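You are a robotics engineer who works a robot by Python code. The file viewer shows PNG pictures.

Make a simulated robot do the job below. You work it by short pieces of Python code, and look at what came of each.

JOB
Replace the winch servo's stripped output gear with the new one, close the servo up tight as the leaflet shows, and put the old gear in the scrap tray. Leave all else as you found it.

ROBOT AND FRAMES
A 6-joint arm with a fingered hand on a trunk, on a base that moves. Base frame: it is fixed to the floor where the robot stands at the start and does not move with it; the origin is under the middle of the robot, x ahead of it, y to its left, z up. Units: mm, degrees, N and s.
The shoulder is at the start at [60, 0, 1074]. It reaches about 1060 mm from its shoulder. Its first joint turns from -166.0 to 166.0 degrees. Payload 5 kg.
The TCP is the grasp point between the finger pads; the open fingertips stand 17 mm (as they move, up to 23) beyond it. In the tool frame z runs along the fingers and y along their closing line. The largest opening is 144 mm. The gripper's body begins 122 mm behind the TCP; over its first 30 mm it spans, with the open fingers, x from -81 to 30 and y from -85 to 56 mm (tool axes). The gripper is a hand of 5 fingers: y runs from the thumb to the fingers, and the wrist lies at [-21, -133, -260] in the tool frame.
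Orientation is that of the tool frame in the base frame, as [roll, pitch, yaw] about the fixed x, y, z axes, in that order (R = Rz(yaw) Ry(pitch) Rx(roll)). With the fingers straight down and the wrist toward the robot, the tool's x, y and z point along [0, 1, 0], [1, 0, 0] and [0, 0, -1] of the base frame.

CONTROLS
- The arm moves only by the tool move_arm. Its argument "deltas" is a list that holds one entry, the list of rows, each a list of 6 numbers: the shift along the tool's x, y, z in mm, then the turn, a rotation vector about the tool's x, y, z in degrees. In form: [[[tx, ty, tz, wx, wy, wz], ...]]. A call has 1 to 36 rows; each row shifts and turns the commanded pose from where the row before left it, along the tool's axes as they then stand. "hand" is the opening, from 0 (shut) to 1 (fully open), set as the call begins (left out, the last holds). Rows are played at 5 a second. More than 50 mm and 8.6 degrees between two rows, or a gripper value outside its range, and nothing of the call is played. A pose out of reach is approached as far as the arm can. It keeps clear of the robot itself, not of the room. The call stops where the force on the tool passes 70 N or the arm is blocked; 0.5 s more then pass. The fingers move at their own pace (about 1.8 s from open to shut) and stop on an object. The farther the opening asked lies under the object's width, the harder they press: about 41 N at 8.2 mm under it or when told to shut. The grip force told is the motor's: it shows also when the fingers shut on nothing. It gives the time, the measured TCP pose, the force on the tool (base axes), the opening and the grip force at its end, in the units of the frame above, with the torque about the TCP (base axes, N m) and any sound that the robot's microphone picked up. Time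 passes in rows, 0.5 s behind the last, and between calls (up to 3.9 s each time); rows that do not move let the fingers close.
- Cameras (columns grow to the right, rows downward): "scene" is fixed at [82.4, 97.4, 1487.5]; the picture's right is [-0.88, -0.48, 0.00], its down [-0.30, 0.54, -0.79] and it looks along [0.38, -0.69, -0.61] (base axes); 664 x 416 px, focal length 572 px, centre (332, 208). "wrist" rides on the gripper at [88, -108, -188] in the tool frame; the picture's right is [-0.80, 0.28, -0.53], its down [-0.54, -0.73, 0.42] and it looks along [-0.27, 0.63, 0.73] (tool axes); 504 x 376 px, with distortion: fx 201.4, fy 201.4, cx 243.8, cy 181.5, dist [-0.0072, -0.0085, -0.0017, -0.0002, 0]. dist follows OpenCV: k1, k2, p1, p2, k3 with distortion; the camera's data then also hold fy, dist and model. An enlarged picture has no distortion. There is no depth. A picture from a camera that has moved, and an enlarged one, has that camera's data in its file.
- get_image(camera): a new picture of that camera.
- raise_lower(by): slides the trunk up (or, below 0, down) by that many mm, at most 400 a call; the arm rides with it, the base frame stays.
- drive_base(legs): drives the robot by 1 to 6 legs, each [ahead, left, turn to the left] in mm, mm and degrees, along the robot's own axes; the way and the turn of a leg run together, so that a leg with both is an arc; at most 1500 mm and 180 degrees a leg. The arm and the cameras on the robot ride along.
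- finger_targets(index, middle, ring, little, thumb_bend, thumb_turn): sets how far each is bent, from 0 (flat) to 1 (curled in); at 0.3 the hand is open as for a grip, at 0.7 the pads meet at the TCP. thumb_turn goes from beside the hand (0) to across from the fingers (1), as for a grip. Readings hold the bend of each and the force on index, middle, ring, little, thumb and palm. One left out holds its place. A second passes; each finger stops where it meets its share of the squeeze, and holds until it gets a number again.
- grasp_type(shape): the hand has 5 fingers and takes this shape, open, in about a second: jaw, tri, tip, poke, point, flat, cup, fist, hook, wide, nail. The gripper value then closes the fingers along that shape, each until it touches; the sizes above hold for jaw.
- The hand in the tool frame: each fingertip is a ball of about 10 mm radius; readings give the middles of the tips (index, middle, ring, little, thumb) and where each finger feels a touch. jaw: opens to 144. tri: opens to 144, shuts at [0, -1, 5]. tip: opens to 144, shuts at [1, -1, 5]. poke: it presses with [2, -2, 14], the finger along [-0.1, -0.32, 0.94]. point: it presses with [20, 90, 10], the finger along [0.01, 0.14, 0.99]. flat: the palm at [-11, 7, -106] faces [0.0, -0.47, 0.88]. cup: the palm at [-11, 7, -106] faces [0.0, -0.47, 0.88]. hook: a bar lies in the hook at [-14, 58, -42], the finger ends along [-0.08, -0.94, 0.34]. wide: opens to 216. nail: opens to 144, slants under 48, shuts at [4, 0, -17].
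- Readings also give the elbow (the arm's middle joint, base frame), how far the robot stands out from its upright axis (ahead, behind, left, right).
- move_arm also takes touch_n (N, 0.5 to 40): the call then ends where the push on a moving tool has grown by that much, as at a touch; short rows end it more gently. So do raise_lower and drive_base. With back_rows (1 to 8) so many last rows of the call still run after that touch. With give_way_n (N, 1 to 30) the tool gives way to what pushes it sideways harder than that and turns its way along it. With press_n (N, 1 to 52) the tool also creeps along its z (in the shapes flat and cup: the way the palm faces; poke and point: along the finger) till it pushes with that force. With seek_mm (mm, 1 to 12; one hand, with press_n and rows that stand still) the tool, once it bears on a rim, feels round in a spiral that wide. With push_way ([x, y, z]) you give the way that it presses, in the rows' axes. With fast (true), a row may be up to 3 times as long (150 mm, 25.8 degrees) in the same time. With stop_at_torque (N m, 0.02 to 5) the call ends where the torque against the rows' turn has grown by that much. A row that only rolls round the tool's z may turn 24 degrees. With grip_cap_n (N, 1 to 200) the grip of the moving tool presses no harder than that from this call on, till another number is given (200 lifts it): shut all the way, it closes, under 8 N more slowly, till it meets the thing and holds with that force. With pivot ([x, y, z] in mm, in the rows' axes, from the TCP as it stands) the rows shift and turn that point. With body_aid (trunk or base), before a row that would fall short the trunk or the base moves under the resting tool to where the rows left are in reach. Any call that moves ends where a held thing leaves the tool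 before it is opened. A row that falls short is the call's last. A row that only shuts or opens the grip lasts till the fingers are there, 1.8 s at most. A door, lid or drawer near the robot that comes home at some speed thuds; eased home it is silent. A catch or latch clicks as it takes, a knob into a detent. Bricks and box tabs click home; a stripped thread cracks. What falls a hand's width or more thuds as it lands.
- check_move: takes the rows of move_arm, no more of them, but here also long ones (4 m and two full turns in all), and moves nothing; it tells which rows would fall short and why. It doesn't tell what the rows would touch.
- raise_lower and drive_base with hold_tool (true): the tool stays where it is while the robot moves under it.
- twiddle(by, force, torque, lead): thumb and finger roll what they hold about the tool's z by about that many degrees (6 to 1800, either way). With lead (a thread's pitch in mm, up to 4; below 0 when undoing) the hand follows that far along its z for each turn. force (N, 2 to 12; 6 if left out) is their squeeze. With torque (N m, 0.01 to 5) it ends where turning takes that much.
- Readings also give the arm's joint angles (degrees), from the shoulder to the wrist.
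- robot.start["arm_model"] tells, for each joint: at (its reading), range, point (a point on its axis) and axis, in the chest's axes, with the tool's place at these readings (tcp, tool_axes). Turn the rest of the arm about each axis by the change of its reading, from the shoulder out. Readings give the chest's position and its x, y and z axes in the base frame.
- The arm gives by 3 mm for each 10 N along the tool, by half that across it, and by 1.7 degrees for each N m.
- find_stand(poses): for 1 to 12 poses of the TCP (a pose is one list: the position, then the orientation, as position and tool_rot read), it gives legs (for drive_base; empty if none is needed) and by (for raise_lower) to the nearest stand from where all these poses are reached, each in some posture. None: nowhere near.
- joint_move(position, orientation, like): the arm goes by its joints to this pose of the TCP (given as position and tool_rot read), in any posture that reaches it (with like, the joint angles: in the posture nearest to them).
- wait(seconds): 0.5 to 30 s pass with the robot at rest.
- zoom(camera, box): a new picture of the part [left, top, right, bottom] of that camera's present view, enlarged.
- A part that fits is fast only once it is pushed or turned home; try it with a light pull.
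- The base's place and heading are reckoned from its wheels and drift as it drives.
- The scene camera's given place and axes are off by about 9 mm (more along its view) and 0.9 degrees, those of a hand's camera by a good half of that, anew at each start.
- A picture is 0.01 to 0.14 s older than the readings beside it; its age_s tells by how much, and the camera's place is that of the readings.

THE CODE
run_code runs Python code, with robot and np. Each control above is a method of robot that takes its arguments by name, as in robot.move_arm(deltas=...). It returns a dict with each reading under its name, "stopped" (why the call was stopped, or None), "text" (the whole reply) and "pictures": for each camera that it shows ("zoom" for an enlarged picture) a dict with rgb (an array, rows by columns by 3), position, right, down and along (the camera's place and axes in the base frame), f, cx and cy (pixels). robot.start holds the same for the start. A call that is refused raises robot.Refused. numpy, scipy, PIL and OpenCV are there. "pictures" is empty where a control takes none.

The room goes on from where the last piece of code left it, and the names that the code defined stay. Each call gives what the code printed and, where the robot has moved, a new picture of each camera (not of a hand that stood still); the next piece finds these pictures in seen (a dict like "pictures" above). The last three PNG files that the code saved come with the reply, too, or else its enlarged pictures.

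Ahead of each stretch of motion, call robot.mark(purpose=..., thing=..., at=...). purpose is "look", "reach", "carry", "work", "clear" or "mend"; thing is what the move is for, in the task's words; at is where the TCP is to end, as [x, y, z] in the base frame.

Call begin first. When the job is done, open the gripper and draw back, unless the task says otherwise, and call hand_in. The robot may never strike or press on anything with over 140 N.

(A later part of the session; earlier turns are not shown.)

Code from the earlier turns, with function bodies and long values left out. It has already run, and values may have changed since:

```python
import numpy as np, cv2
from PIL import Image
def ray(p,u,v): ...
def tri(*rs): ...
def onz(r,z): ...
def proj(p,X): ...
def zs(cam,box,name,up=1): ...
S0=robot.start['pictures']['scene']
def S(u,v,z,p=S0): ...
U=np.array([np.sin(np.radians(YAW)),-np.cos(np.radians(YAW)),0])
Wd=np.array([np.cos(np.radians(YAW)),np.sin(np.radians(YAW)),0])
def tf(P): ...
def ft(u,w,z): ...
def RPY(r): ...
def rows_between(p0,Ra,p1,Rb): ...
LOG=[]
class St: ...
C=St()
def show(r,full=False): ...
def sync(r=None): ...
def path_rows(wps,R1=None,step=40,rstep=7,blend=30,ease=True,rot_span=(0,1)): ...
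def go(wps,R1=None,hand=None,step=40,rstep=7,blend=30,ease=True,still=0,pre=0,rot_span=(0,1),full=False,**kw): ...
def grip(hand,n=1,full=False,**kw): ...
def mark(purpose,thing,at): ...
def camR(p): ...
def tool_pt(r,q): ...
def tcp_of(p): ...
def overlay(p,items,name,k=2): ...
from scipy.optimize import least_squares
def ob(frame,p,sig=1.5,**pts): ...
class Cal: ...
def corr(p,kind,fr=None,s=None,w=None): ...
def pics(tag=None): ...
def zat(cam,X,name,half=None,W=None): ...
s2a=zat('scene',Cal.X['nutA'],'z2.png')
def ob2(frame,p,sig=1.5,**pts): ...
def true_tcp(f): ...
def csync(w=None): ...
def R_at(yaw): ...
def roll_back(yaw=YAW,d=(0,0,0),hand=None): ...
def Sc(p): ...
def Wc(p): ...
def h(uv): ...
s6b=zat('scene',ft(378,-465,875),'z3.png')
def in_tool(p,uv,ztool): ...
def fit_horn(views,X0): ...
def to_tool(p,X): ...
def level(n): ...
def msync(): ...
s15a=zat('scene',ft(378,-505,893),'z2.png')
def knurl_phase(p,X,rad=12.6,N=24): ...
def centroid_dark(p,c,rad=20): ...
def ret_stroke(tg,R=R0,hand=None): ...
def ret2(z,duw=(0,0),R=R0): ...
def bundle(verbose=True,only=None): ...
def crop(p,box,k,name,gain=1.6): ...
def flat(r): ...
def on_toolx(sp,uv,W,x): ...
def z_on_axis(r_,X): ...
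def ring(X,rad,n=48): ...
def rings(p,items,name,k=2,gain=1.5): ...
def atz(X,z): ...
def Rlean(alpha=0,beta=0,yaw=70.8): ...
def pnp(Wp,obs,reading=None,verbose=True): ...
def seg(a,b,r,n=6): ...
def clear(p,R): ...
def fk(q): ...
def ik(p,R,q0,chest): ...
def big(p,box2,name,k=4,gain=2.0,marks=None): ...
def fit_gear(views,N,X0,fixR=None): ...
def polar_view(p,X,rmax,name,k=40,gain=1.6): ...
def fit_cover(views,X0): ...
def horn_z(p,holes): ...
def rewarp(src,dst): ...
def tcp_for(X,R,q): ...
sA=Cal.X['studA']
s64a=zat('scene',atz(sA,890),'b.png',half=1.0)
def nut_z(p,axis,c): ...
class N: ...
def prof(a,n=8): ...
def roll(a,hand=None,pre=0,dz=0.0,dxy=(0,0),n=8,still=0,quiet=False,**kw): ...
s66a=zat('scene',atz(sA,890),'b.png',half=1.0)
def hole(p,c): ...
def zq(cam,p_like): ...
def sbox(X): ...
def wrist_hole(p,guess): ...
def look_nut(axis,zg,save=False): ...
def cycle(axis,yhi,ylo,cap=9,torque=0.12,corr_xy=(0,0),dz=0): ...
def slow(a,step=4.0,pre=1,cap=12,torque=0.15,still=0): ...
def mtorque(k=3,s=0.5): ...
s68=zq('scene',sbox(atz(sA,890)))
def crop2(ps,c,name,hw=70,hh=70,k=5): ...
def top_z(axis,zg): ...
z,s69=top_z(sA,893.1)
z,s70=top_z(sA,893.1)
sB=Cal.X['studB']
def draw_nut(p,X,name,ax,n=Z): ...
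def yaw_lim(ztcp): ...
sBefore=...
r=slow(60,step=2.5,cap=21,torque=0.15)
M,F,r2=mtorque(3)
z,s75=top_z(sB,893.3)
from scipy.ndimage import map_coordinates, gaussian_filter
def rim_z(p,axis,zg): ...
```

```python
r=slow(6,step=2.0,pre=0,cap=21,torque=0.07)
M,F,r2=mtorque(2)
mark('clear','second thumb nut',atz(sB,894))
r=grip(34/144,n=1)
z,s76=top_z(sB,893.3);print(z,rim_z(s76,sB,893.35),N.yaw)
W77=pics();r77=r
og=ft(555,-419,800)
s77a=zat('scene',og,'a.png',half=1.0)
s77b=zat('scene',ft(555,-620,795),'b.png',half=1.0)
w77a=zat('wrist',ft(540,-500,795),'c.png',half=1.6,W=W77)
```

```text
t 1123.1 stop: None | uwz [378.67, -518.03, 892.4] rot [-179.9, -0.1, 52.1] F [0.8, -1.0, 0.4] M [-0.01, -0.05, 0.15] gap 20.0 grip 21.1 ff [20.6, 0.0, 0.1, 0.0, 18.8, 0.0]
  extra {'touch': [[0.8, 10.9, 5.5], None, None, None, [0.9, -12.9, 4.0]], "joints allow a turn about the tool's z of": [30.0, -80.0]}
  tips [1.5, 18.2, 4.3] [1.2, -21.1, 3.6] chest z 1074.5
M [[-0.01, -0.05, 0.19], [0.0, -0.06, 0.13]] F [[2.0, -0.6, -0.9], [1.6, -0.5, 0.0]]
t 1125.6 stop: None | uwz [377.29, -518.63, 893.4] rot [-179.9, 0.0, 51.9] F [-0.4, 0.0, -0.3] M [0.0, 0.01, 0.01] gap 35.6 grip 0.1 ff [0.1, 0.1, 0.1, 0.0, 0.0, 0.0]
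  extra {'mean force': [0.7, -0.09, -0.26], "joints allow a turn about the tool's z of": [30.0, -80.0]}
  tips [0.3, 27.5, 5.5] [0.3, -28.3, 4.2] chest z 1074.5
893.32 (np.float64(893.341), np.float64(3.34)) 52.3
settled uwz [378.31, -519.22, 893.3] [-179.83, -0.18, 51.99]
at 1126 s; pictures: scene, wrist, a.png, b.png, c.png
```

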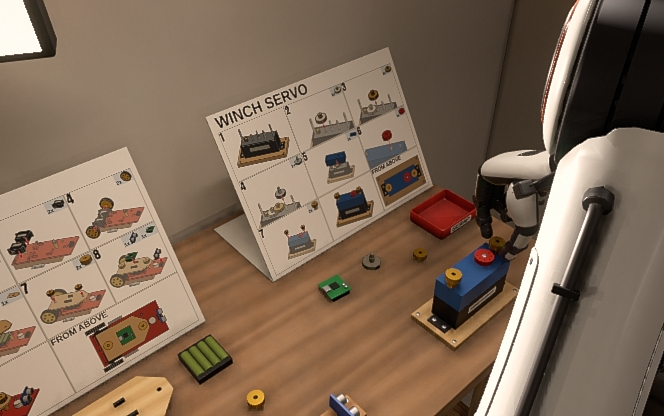

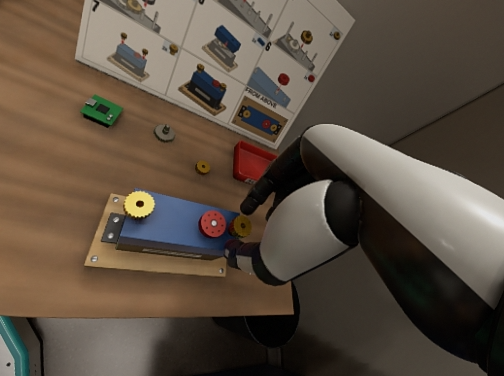

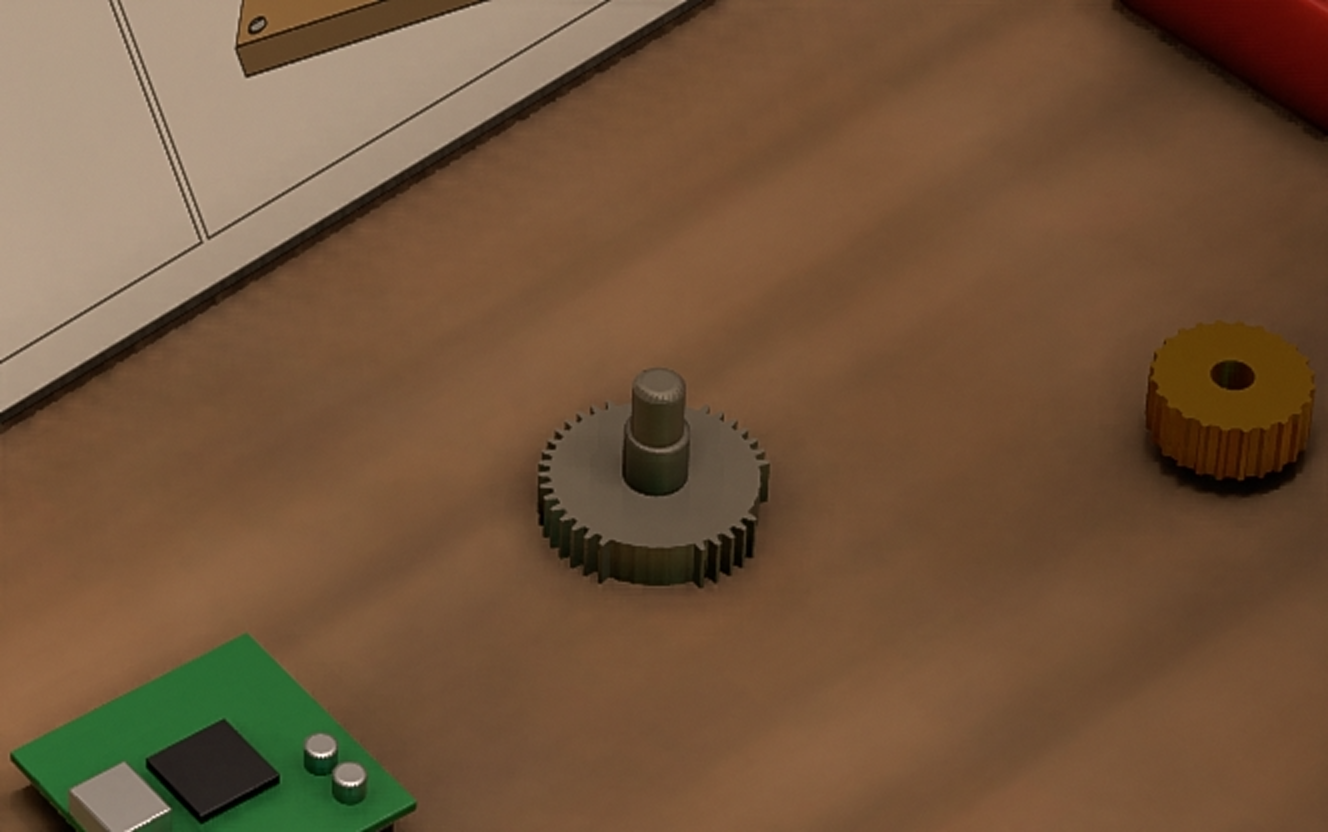

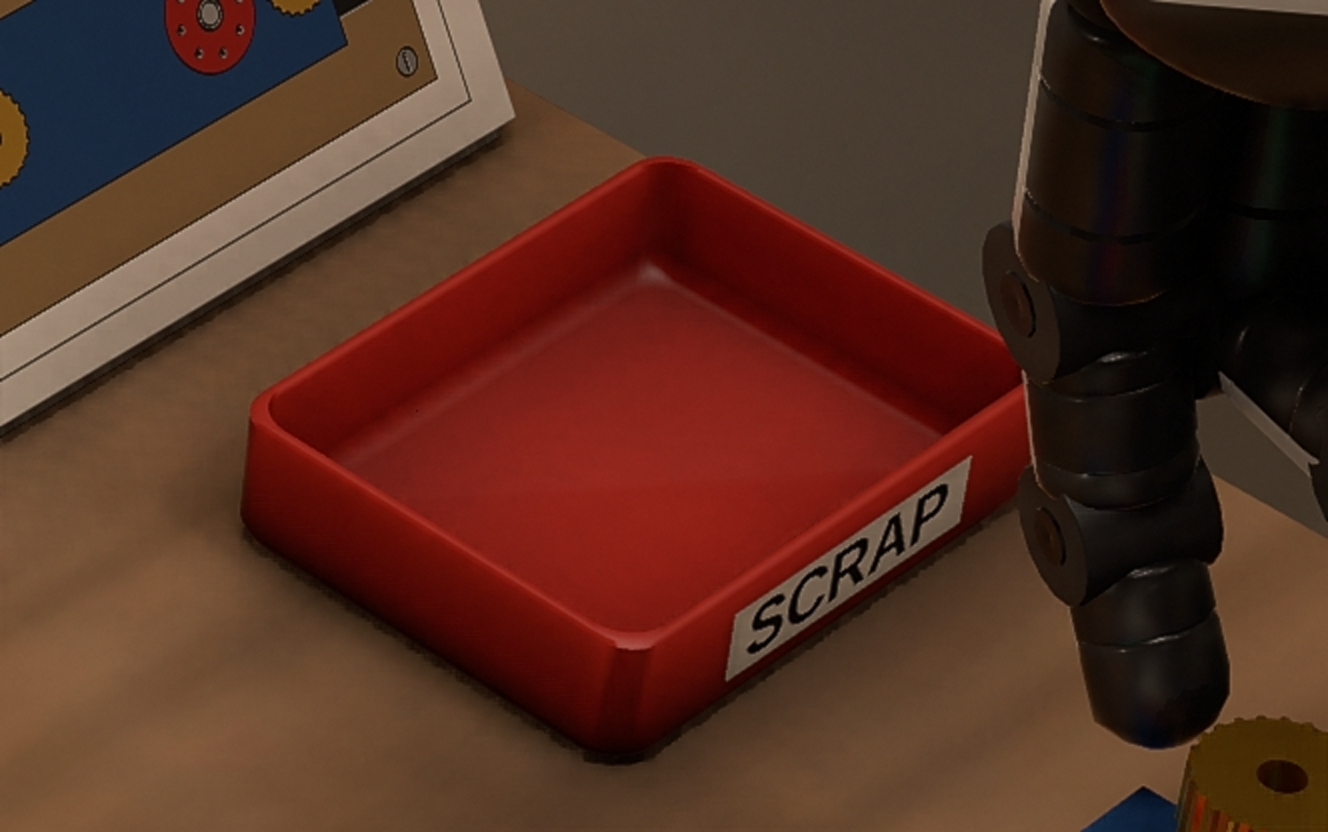

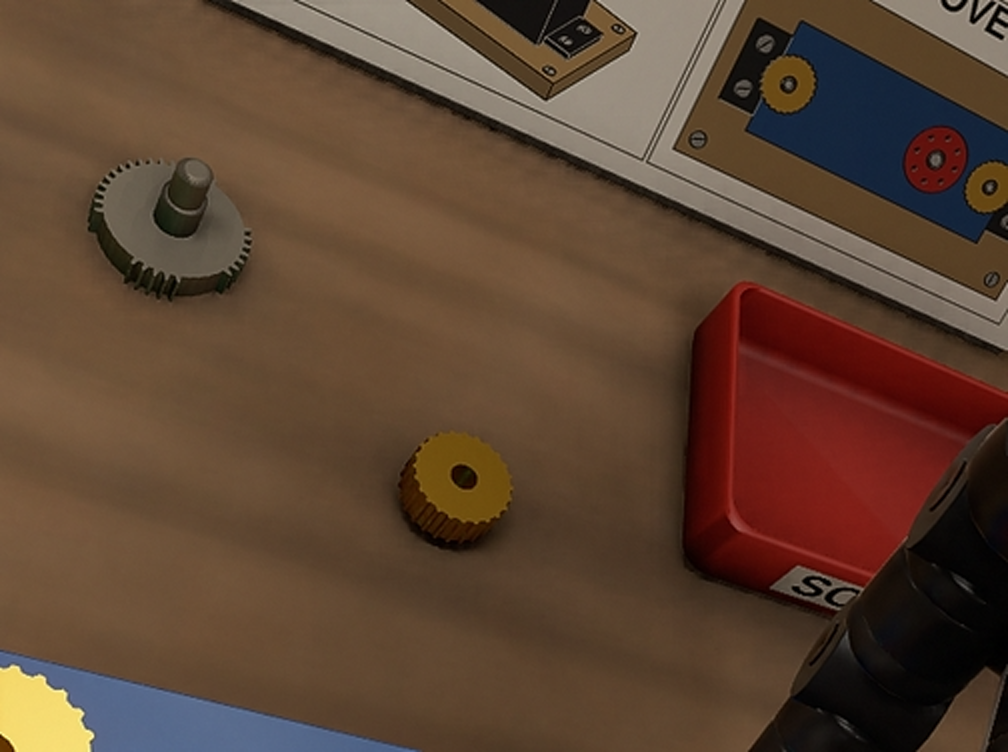

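```python
w77b=zat('wrist',(Cal.X['sf']+Cal.X['nutA'])/2,'c.png',half=1.3,W=W77)
w77c=zq('wrist',[240-42,226-31.3,240+42,226+31.3])
hc=wrist_hole(w77c,np.array(proj(Wc(w77c),atz(sB,893.35))))
x77,tp77,tR77=pnp(W77,[(w77c,atz(sB,893.35),hc[0]*2-0.5+np.array([1.0,0])),(w77a,'nutL',(464,476))],r77)
og,e=tri(ray(corr(w77a,'W',x77),*h((196.5,169))),ray(Sc(s77a),*h((659,380.5))));print('old gear shaft top',tf(og).round(2),e)
print('by height',tf(onz(ray(Sc(s77a),*h((659,380.5))),805.8)).round(2))
a,e=tri(ray(corr(w77a,'W',x77),*h((738,288))),ray(Sc(s77b),*h((259,407))));print('rim BL',tf(a).round(1),e)
b,e=tri(ray(corr(w77a,'W',x77),*h((735,522))),ray(Sc(s77b),*h((630,640))));print('rim FL',tf(b).round(1),e)
zr=(a[2]+b[2])/2
for nm,uv in (('BR',(665,159)),('FR',(1045,365))): print(nm,tf(onz(ray(Sc(s77b),*h(uv)),zr)).round(1))
print('floor corner',tf(onz(ray(Sc(s77b),*h((650,272))),783)).round(1))
for nm,uv in (('leaflet corner',(513,120)),): print(nm,tf(onz(ray(Sc(s77b),*h(uv)),785)).round(1))
for r_ in LOG:
    if 768<r_['time_s']<806: print(r_['time_s'],tf(np.array(r_['position'])).round(1),r_['tool_rot'],r_['finger_gap'],r_['joint angles'],r_['chest position'][2],r_.get('touch'))
```

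```text
pnp d [0.62, 0.6, -0.02, 0.0, -0.05, 0.01] cost 1.0 tcp [378.7, -518.45, 893.28]
old gear shaft top [ 555.7 -418.4  806.5] [0.1, 0.1]
by height [ 556.4 -419.1  805.8]
rim BL [ 590.7 -559.7  806.5] [1.0, 1.0]
rim FL [ 514.3 -561.5  805. ] [0.3, 0.3]
BR [ 592.3 -663.6  805.8]
FR [ 513.8 -665.5  805.8]
floor corner [ 591.  -662.1  783. ]
leaflet corner [ 634.5 -676.4  785. ]
768.2 [ 377.4 -487.9  914.2] [179.8, -0.1, 70.6] 61.5 [90.0, 27.3, 0.0, 96.3, 29.3, 61.5, -114.8] 1072.9 None
769.1 [ 377.6 -487.8  914.2] [179.7, 0.1, 70.6] 139.4 [89.9, 27.2, 0.0, 96.5, 29.5, 61.2, -114.8] 1072.9 None
771.3 [ 378.1 -487.6  897.1] [176.3, 0.1, 70.7] 20.5 [91.3, 28.5, 0.0, 98.6, 35.9, 60.4, -121.7] 1072.9 None
773.1 [ 378.2 -488.1  881.8] [176.4, 0.2, 70.7] 19.8 [91.3, 29.8, 0.0, 99.0, 37.3, 59.1, -123.0] 1072.9 None
774.6 [ 375.9 -487.4  881.5] [176.2, 0.2, 70.6] 2.7 [91.5, 29.8, 0.0, 99.2, 37.5, 59.1, -123.3] 1072.8 [[1.3, 4.3, 6.7], None, None, None, [0.4, -4.8, 6.0]]
776.7 [ 376.1 -488.3  900.6] [176.2, 0.3, 70.6] 3.0 [91.5, 28.1, 0.0, 98.6, 35.5, 60.7, -121.6] 1072.9 [[0.5, 4.0, 7.3], None, None, None, [-0.3, -3.5, 6.3]]
779.9 [ 554.5 -418.3  811.4] [176.4, 0.2, 70.7] 3.0 [72.1, 39.3, 0.0, 95.1, 52.2, 41.2, -113.6] 1073.5 [[1.3, 4.2, 7.0], None, None, None, [0.8, -4.1, 5.9]]
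781.8 [ 555.3 -417.8  805.8] [176.4, 0.2, 70.7] 2.6 [72.2, 39.8, 0.0, 95.1, 52.9, 41.0, -114.3] 1073.4 [[0.6, 3.1, 6.8], None, None, None, [-0.3, -4.0, 6.2]]
783.5 [ 555.2 -417.8  805.7] [176.4, 0.2, 70.7] 20.1 [72.2, 39.8, 0.0, 95.1, 52.9, 41.0, -114.3] 1073.5 None
787.6 [ 643.  -184.2  837.8] [172.1, 9.7, 70.5] 20.0 [43.2, 23.6, 0.0, 119.0, 122.6, 14.4, -154.2] 1074.3 None
794.4 [ 801.3 -189.6  825.7] [172.1, 10.0, 70.7] 20.0 [37.6, 42.9, 0.0, 88.0, 58.0, 8.0, -81.7] 1074.3 None
796.8 [ 805.1 -190.7  806.6] [172.1, 10.0, 70.7] 16.7 [37.6, 45.2, 0.0, 87.3, 71.0, 7.2, -94.3] 1072.4 None
798.7 [ 803.  -191.6  807.1] [172.1, 10.1, 70.6] 1.1 [37.5, 45.1, 0.0, 87.3, 70.3, 7.1, -93.6] 1072.4 [[0.7, 3.0, 7.3], None, None, None, [1.8, -12.9, 12.8]]
805.6 [ 659.6 -184.3  837.9] [171.8, 10.1, 70.6] 2.3 [42.2, 25.4, 0.0, 116.6, 124.4, 13.6, -154.9] 1073.3 [[1.1, 3.0, 6.6], None, None, None, [1.4, -6.8, 6.7]]
at 1126 s; pictures: c.png
```

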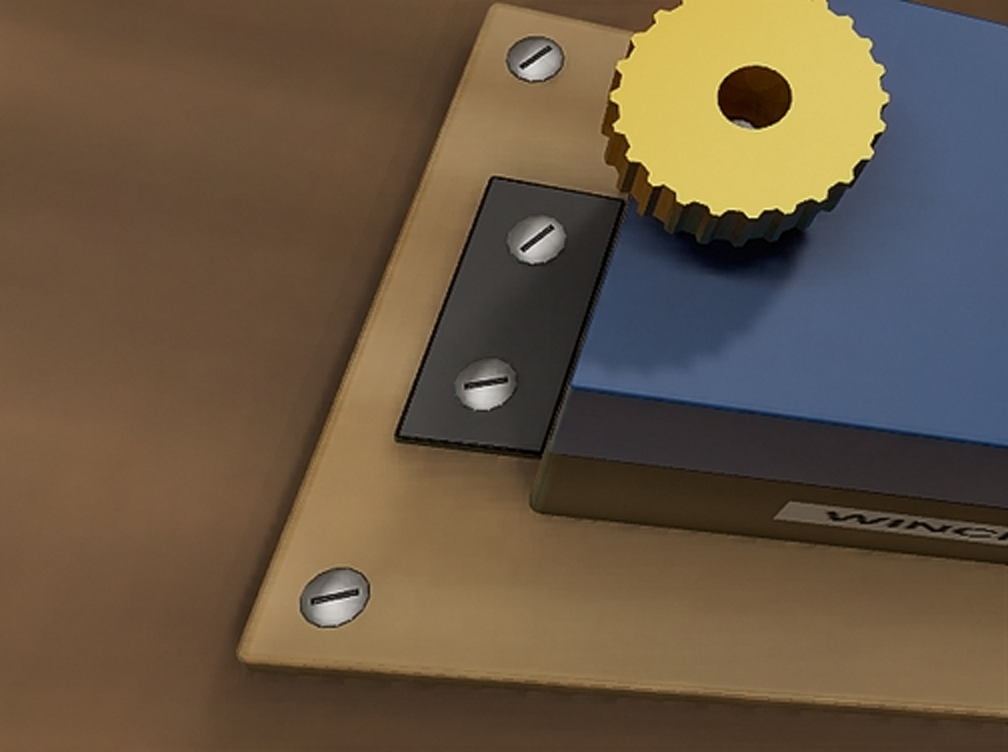

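```python
C.p=tp77.copy();C.R=R_at(52.1)
Rg=Rlean(4,0)
qg=np.array([1.0,-0.5,6.5])
tgG=tcp_for(atz(og,801.3),Rg,qg);print(tf(tgG))
tray=ft(554,-612.5,783)
tgT=tcp_for(atz(tray,804.0),Rg,qg)
c=robot.check_move(deltas=[[[float(a) for a in rows_between(C.p,C.R,tgG,Rg)],[float(a) for a in rows_between(tgG,Rg,atz(tgG,850),Rg)],[float(a) for a in rows_between(atz(tgG,850),Rg,atz(tgT,850),Rg)],[float(a) for a in rows_between(atz(tgT,850),Rg,tgT,Rg)]]]);print(c['text'][:300])
assert 'every row is in reach' in c['text']
mark('reach','old gear',tgG)
p0=C.p.copy();hv=tgG+ft(0,0,14)
r=go([atz(p0,928),atz(0.35*p0+0.65*tgG,920),atz(tgG,855),hv],Rg,step=28,blend=22,rot_span=(0.12,0.85),still=1)
W78=pics();r78=r
w78a=zat('wrist',og,'a.png',half=1.0,W=W78)
```

```text
[ 555.8 -419.4  807.8]
every row is in reach
fingertips at the last pose, as now bent (base frame): [[345.0, -772.0, 807.0], [304.0, -771.0, 879.0], [290.0, -790.0, 891.0], [284.0, -806.0, 900.0], [292.0, -753.0, 805.0]]
t 1128.9 stop: None | uwz [554.32, -420.13, 823.5] rot [175.9, -0.1, 70.6] F [-1.1, 0.7, 0.0] M [0.02, 0.03, -0.02] gap 35.5 grip 0.1 ff [0.1, 0.0, 0.0, 0.0, 0.0, 0.0]
  extra {"joints allow a turn about the tool's z of": [40.0, -70.0]}
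  tips [-0.1, 28.2, 6.1] [0.3, -28.3, 4.2] chest z 1074.5
  rows 15 cmd uwz [555.76, -419.42, 821.82]
settled uwz [558.07, -420.36, 822.7] [175.81, -0.19, 70.65]
at 1129 s; pictures: scene, wrist, a.png
```

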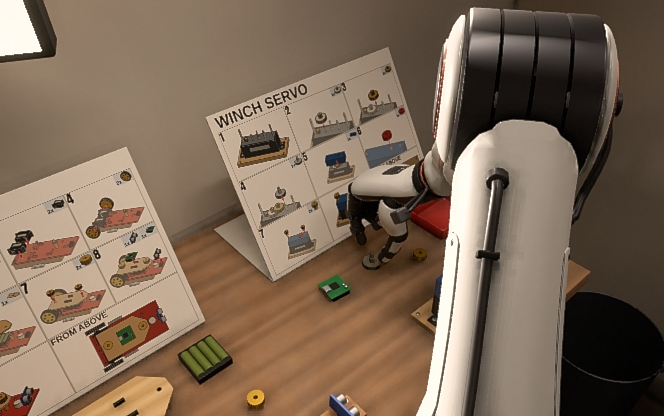

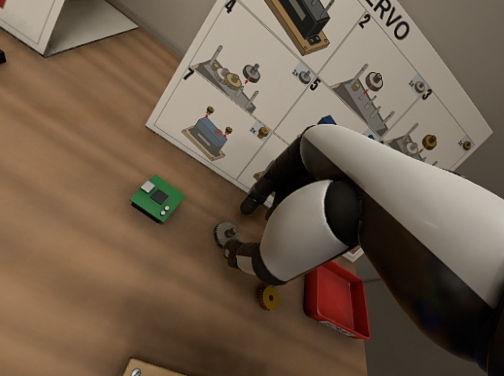

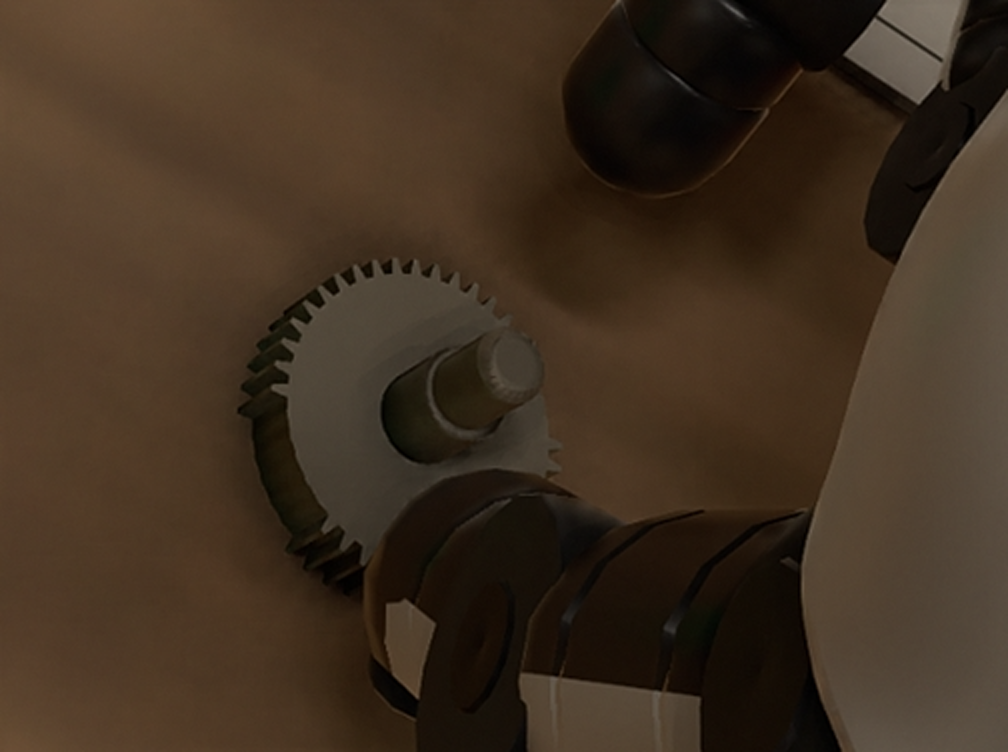

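```python
x78,tp78,tR78=pnp(W78,[(w78a,og,(516,364))],r78)
C.p=tp78.copy()
r=go([atz(tgG,tgG[2]+6),tgG],Rg,hand=20/144,step=5,blend=3,still=1)
W79=pics();r79=r
w79a=zat('wrist',og,'a.png',half=1.0,W=W79)
```

```text
pnp d [-1.53, 1.46, -0.22, 0.01, 0.0, -0.0] cost 4.4 tcp [556.14, -419.49, 822.48]
t 1130.5 stop: None | uwz [554.61, -420.03, 807.3] rot [175.9, -0.1, 70.6] F [0.2, -0.3, 0.1] M [0.02, 0.02, -0.01] gap 18.0 grip 0.0 ff [0.0, 0.0, 0.0, 0.1, 0.1, 0.1]
  extra {"joints allow a turn about the tool's z of": [130.0, -70.0]}
  tips [1.3, 18.7, 6.1] [-0.2, -21.8, 2.8] chest z 1074.5
  rows 7 cmd uwz [555.76, -419.42, 807.82]
settled uwz [556.28, -419.35, 807.87] [175.74, -0.31, 70.7]
at 1131 s; pictures: scene, wrist, a.png
```

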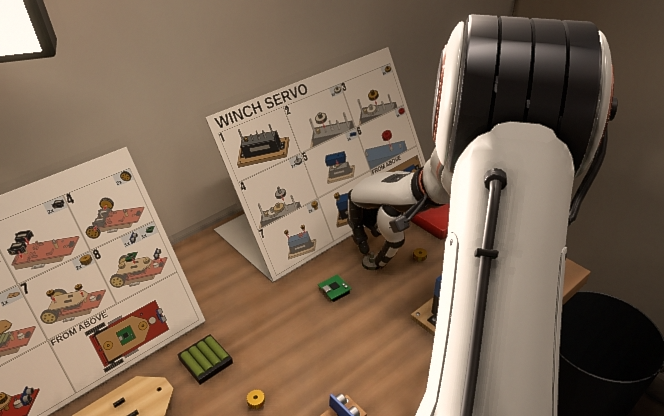

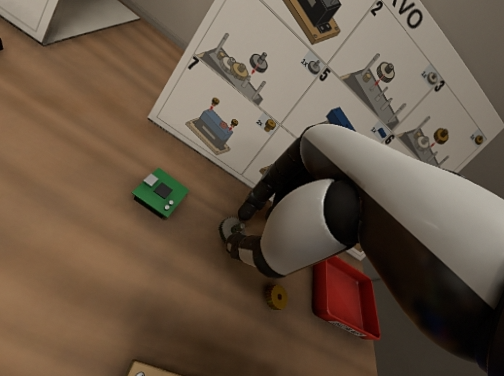

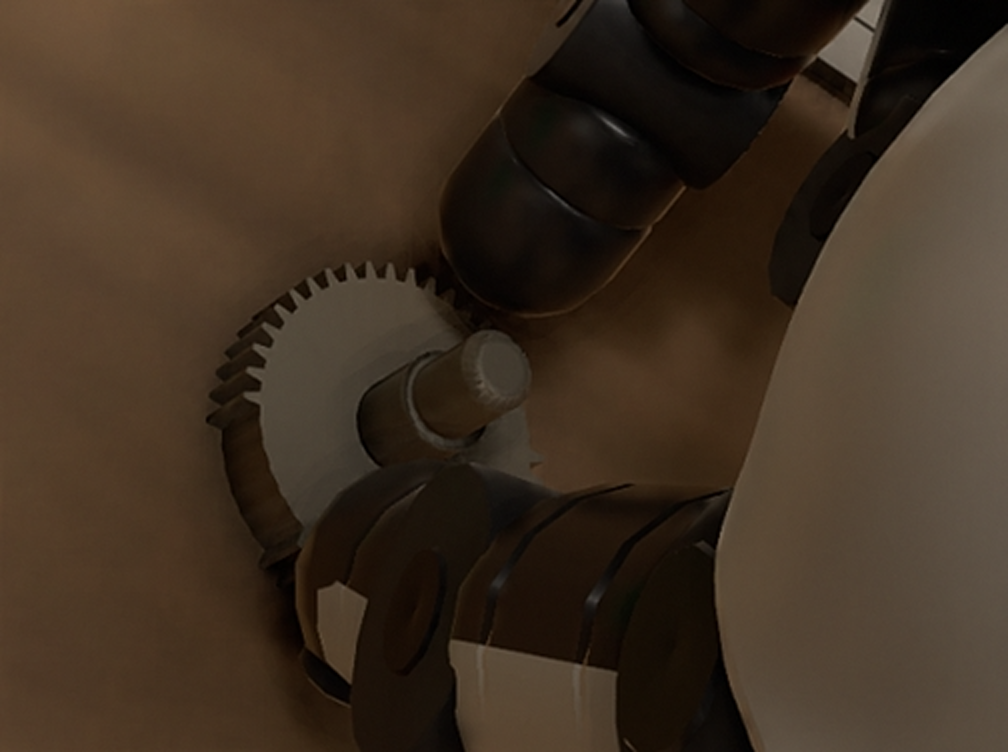

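```python
x79,tp79,tR79=pnp(W79,[(w79a,og,(502,366))],r79)
q=tR79.inv().apply(atz(og,801.3)-tp79);print('shaft in tool',q.round(2))
assert abs(q[0]-1.0)<1.3
r=grip(0,n=1,grip_cap_n=12)
assert r['touch'][0] is not None and r['touch'][4] is not None and r['finger_gap']>0.8
mark('carry','old gear',tgT)
p0=C.p.copy()
r=go([atz(p0,862),atz(tgT,862),atz(tgT,819)],Rg,step=26,blend=26,still=1)
W80=pics();r80=r
w80a=zat('wrist',atz(tray,800),'a.png',half=1.6,W=W80)
s80a=zat('scene',atz(tray,800),'b.png',half=1.0)
```

```text
pnp d [-0.47, -0.14, -0.47, 0.0, -0.0, -0.0] cost 0.7 tcp [555.88, -419.63, 807.4]
shaft in tool [ 1.2 -0.6  6.1]
t 1131.6 stop: None | uwz [554.61, -420.03, 807.3] rot [175.9, -0.1, 70.6] F [-0.4, -0.3, -0.5] M [-0.01, 0.01, 0.03] gap 3.3 grip 12.1 ff [9.4, 0.0, 0.0, 0.0, 9.3, 0.0]
  extra {'mean force': [-0.35, 0.21, 0.13], 'touch': [[1.6, 3.1, 7.0], None, None, None, [2.1, -4.8, 5.2]], "joints allow a turn about the tool's z of": [130.0, -70.0]}
  tips [2.2, 10.0, 6.0] [-0.1, -13.9, 3.9] chest z 1074.4
t 1135.2 stop: None | uwz [554.08, -613.91, 818.7] rot [175.9, -0.1, 70.6] F [0.3, -0.4, -1.3] M [-0.02, 0.01, 0.02] gap 3.2 grip 12.1 ff [11.1, 0.1, 0.0, 0.0, 10.8, 0.1]
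  extra {'touch': [[1.2, 4.3, 5.0], None, None, None, [1.3, -3.9, 6.3]], "joints allow a turn about the tool's z of": [40.0, -10.0]}
  tips [1.8, 10.6, 6.2] [-0.1, -13.2, 3.6] chest z 1073.6
  rows 15 cmd uwz [554.05, -613.5, 819.0]
settled uwz [554.19, -613.94, 818.44] [175.84, -0.31, 70.65]
at 1135 s; pictures: scene, wrist, a.png, b.png
```

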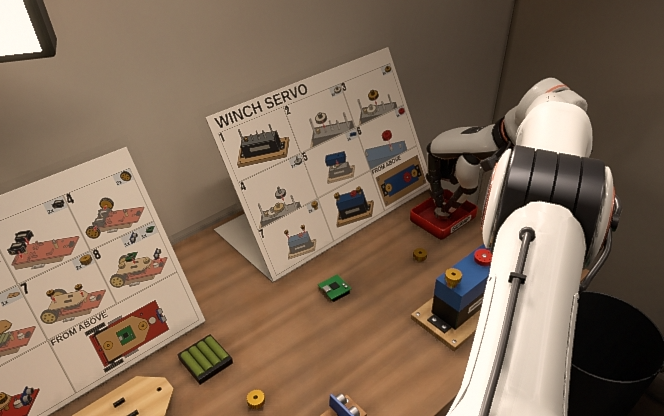

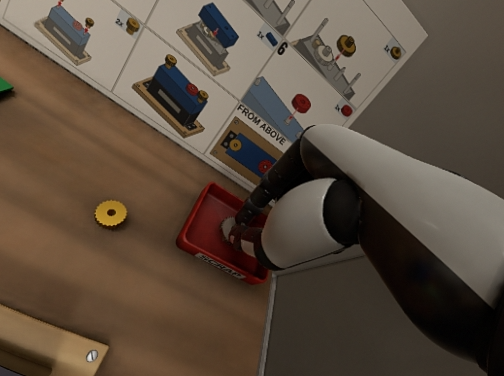

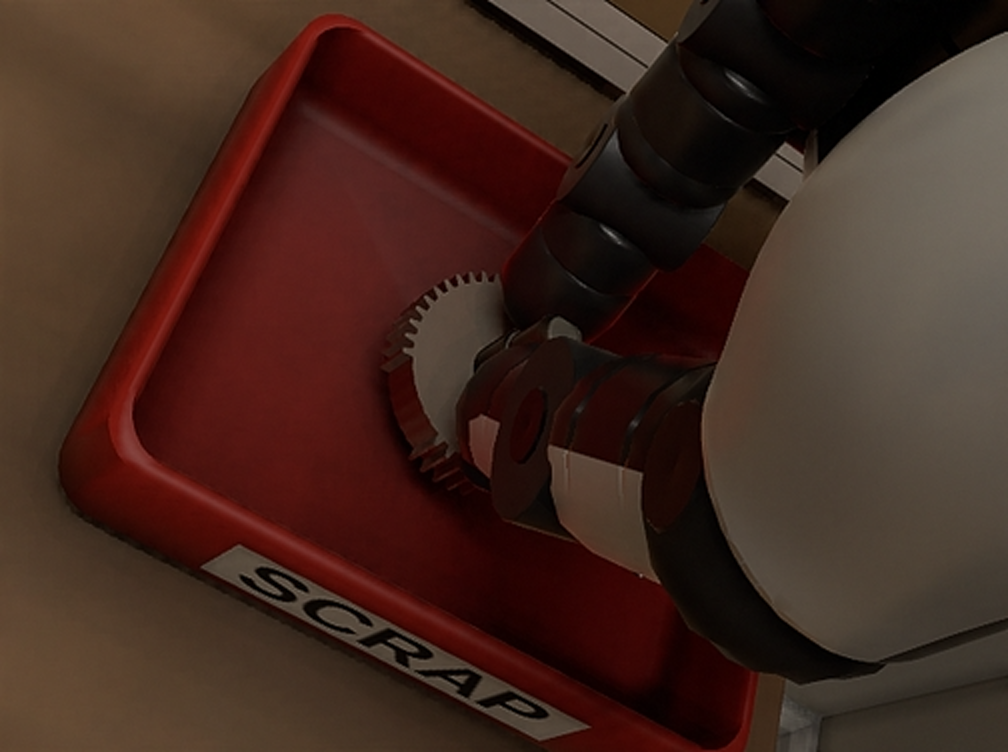

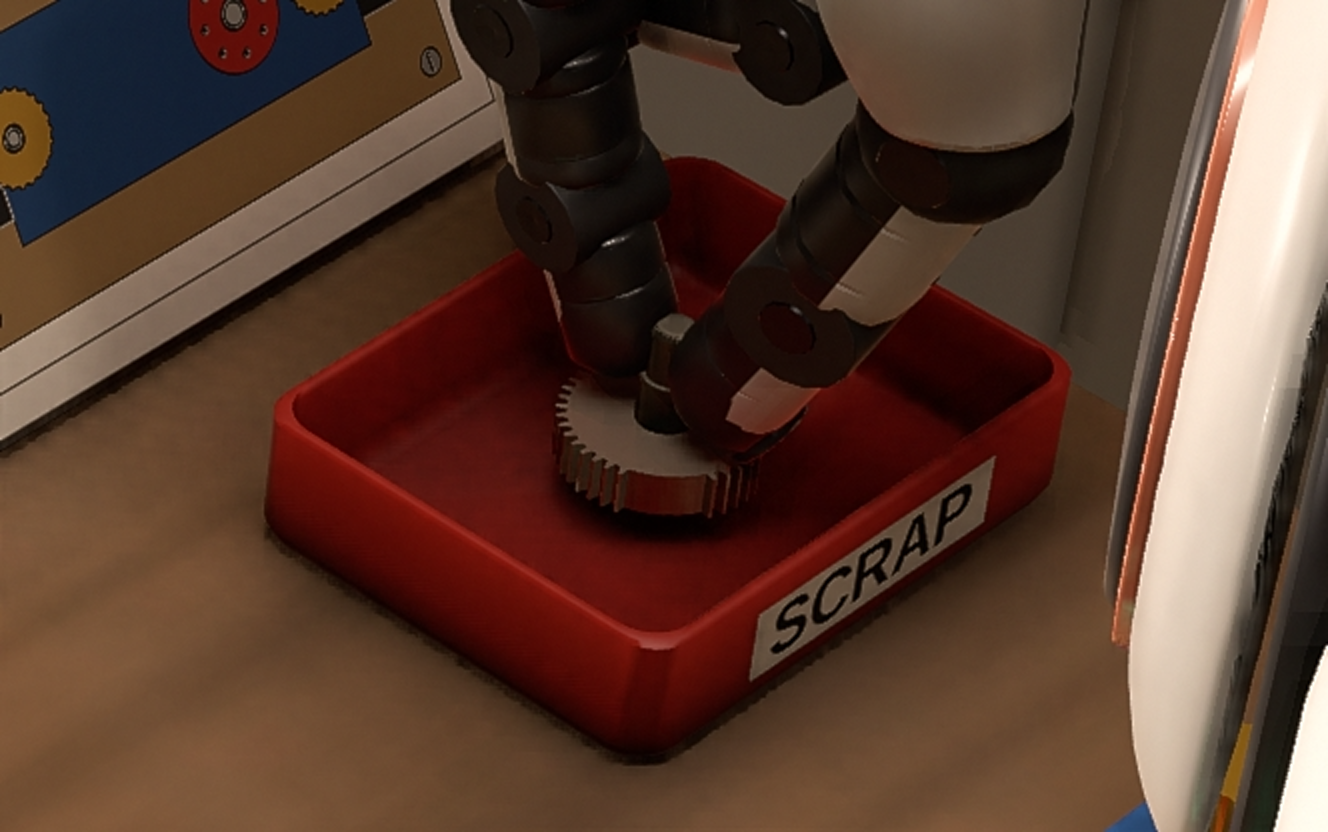

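```python
p0=C.p.copy()
r=go([atz(p0,806.5)],Rg,step=1.5,ease=False,touch_n=2)
C.p=atz(p0,C.p[2]);C.R=Rg
print('stopped' , r['stopped'])
assert r['stopped'] and C.p[2]<815
mark('clear','old gear',atz(p0,860))
r=go([atz(p0,860)],Rg,hand=17/144,step=14,pre=2)
s81a=zat('scene',atz(tray,800),'b.png',half=1.0)
pe=ft(190,-440,1010)
c=robot.check_move(deltas=[[[float(a) for a in rows_between(C.p,C.R,ft(500,-590,970),R_at(74))],[float(a) for a in rows_between(ft(500,-590,970),R_at(74),pe,R_at(88))]]]);print(c['text'][:200])
```

```text
t 1137.3 stop: stopped in row 8: the force on the tool changed by as much as was asked; the commanded pose now lies on the row's line, as far along as the tool got | uwz [553.0, -613.55, 811.4] rot [175.8, -0.1, 70.5] F [0.1, 0.1, 0.2] M [0.01, -0.01, 0.02] gap 3.2 grip 11.9 ff [11.0, 0.1, 0.1, 0.1, 11.4, 0.0]
  extra {'touch': [[1.1, 4.1, 6.0], None, None, None, [0.8, -3.4, 5.1]], "joints allow a turn about the tool's z of": [40.0, -10.0], 'stopped in row 8': "the force on the tool changed by as much as was asked; the commanded pose now lies on the row's line, as far along as the tool got"}
  tips [1.8, 10.6, 6.2] [-0.1, -13.2, 3.6] chest z 1073.7
  rows 9 cmd uwz [553.0, -613.55, 811.4]
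stopped stopped in row 8: the force on the tool changed by as much as was asked; the commanded pose now lies on the row's line, as far along as the tool got
t 1140.2 stop: None | uwz [554.24, -614.39, 859.4] rot [175.8, 0.0, 70.5] F [-1.0, -0.4, -0.3] M [-0.01, -0.01, 0.04] gap 16.3 grip 0.0 ff [0.0, 0.1, 0.0, 0.0, 0.0, 0.0]
  extra {"joints allow a turn about the tool's z of": [40.0, -10.0]}
  tips [1.3, 17.9, 6.7] [0.5, -20.3, 4.2] chest z 1073.6
  rows 9 cmd uwz [554.05, -613.5, 860.0]
every row is in reach
fingertips at the last pose, as now bent (base frame): [[50.0, -477.0, 1003.0], [26.0, -489.0, 1076.0], [20.0, -512.0, 1088.0], [18.0, -527.0, 1097.0], [12.0, -476.0, 1005.0]]
at 1140 s; pictures: scene, wrist, b.png
```

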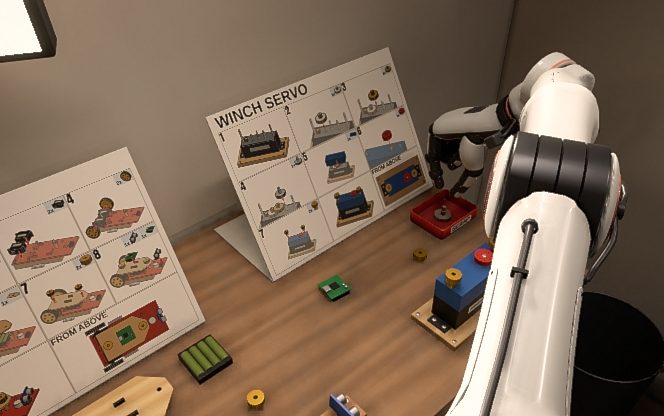

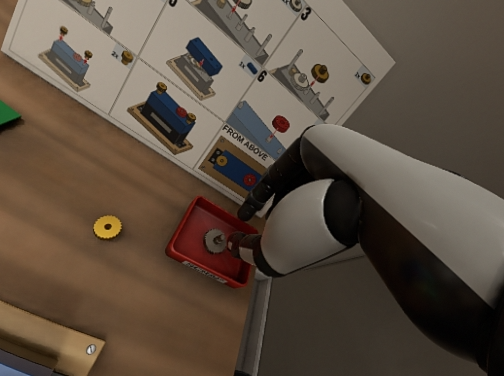

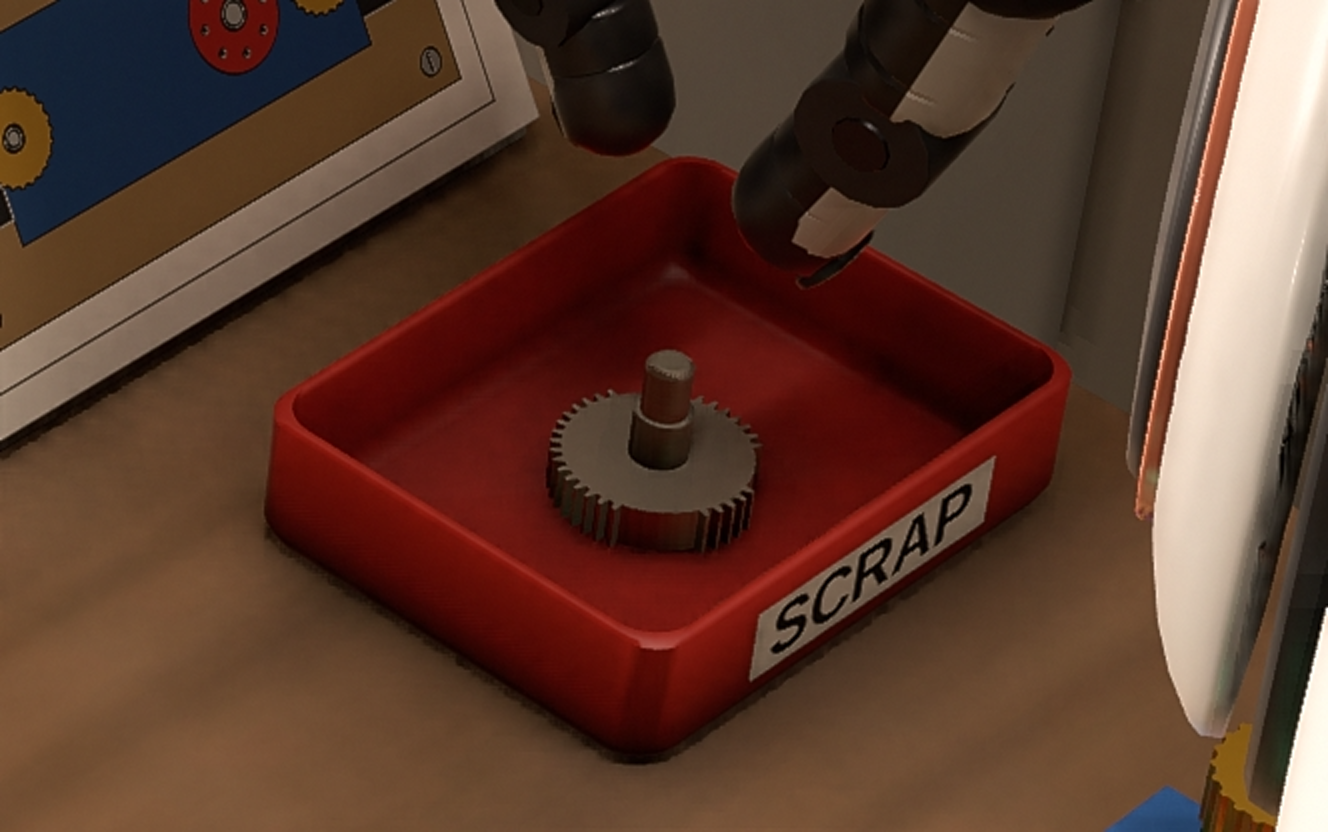

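```python
mark('clear','servo',pe)
r=go([ft(505,-590,985),pe],R_at(88),hand=1.0,step=35,rstep=4,blend=70,rot_span=(0.35,1.0),still=1)
sF=robot.get_image(camera='scene')['pictures']['scene']
Image.fromarray(np.vstack([cv2.resize(S0['rgb'],None,fx=1.6,fy=1.6,interpolation=cv2.INTER_CUBIC),cv2.resize(sF['rgb'],None,fx=1.6,fy=1.6,interpolation=cv2.INTER_CUBIC)])).save('a.png')
sFa=zat('scene',ft(378,-463,850),'b.png',half=1.5)
WF=pics()
wFa=zat('wrist',ft(378,-463,850),'c.png',half=1.5,W=WF)
```

```text
t 1144.0 stop: None | uwz [188.56, -439.1, 1008.8] rot [179.6, 0.4, 87.8] F [-0.1, -0.1, 0.0] M [-0.05, -0.01, 0.01] gap 137.0 grip 0.1 ff [0.0, 0.0, 0.0, 0.1, 0.0, 0.0]
  extra {"joints allow a turn about the tool's z of": [80.0, -20.0]}
  tips [-0.4, 80.5, 4.1] [0.7, -82.1, 1.7] chest z 1073.2
  rows 18 cmd uwz [190.0, -440.0, 1010.0]
settled uwz [187.62, -440.05, 1008.2] [179.75, -0.04, 87.9]
at 1148 s; pictures: scene, wrist, a.png, b.png, c.png
```

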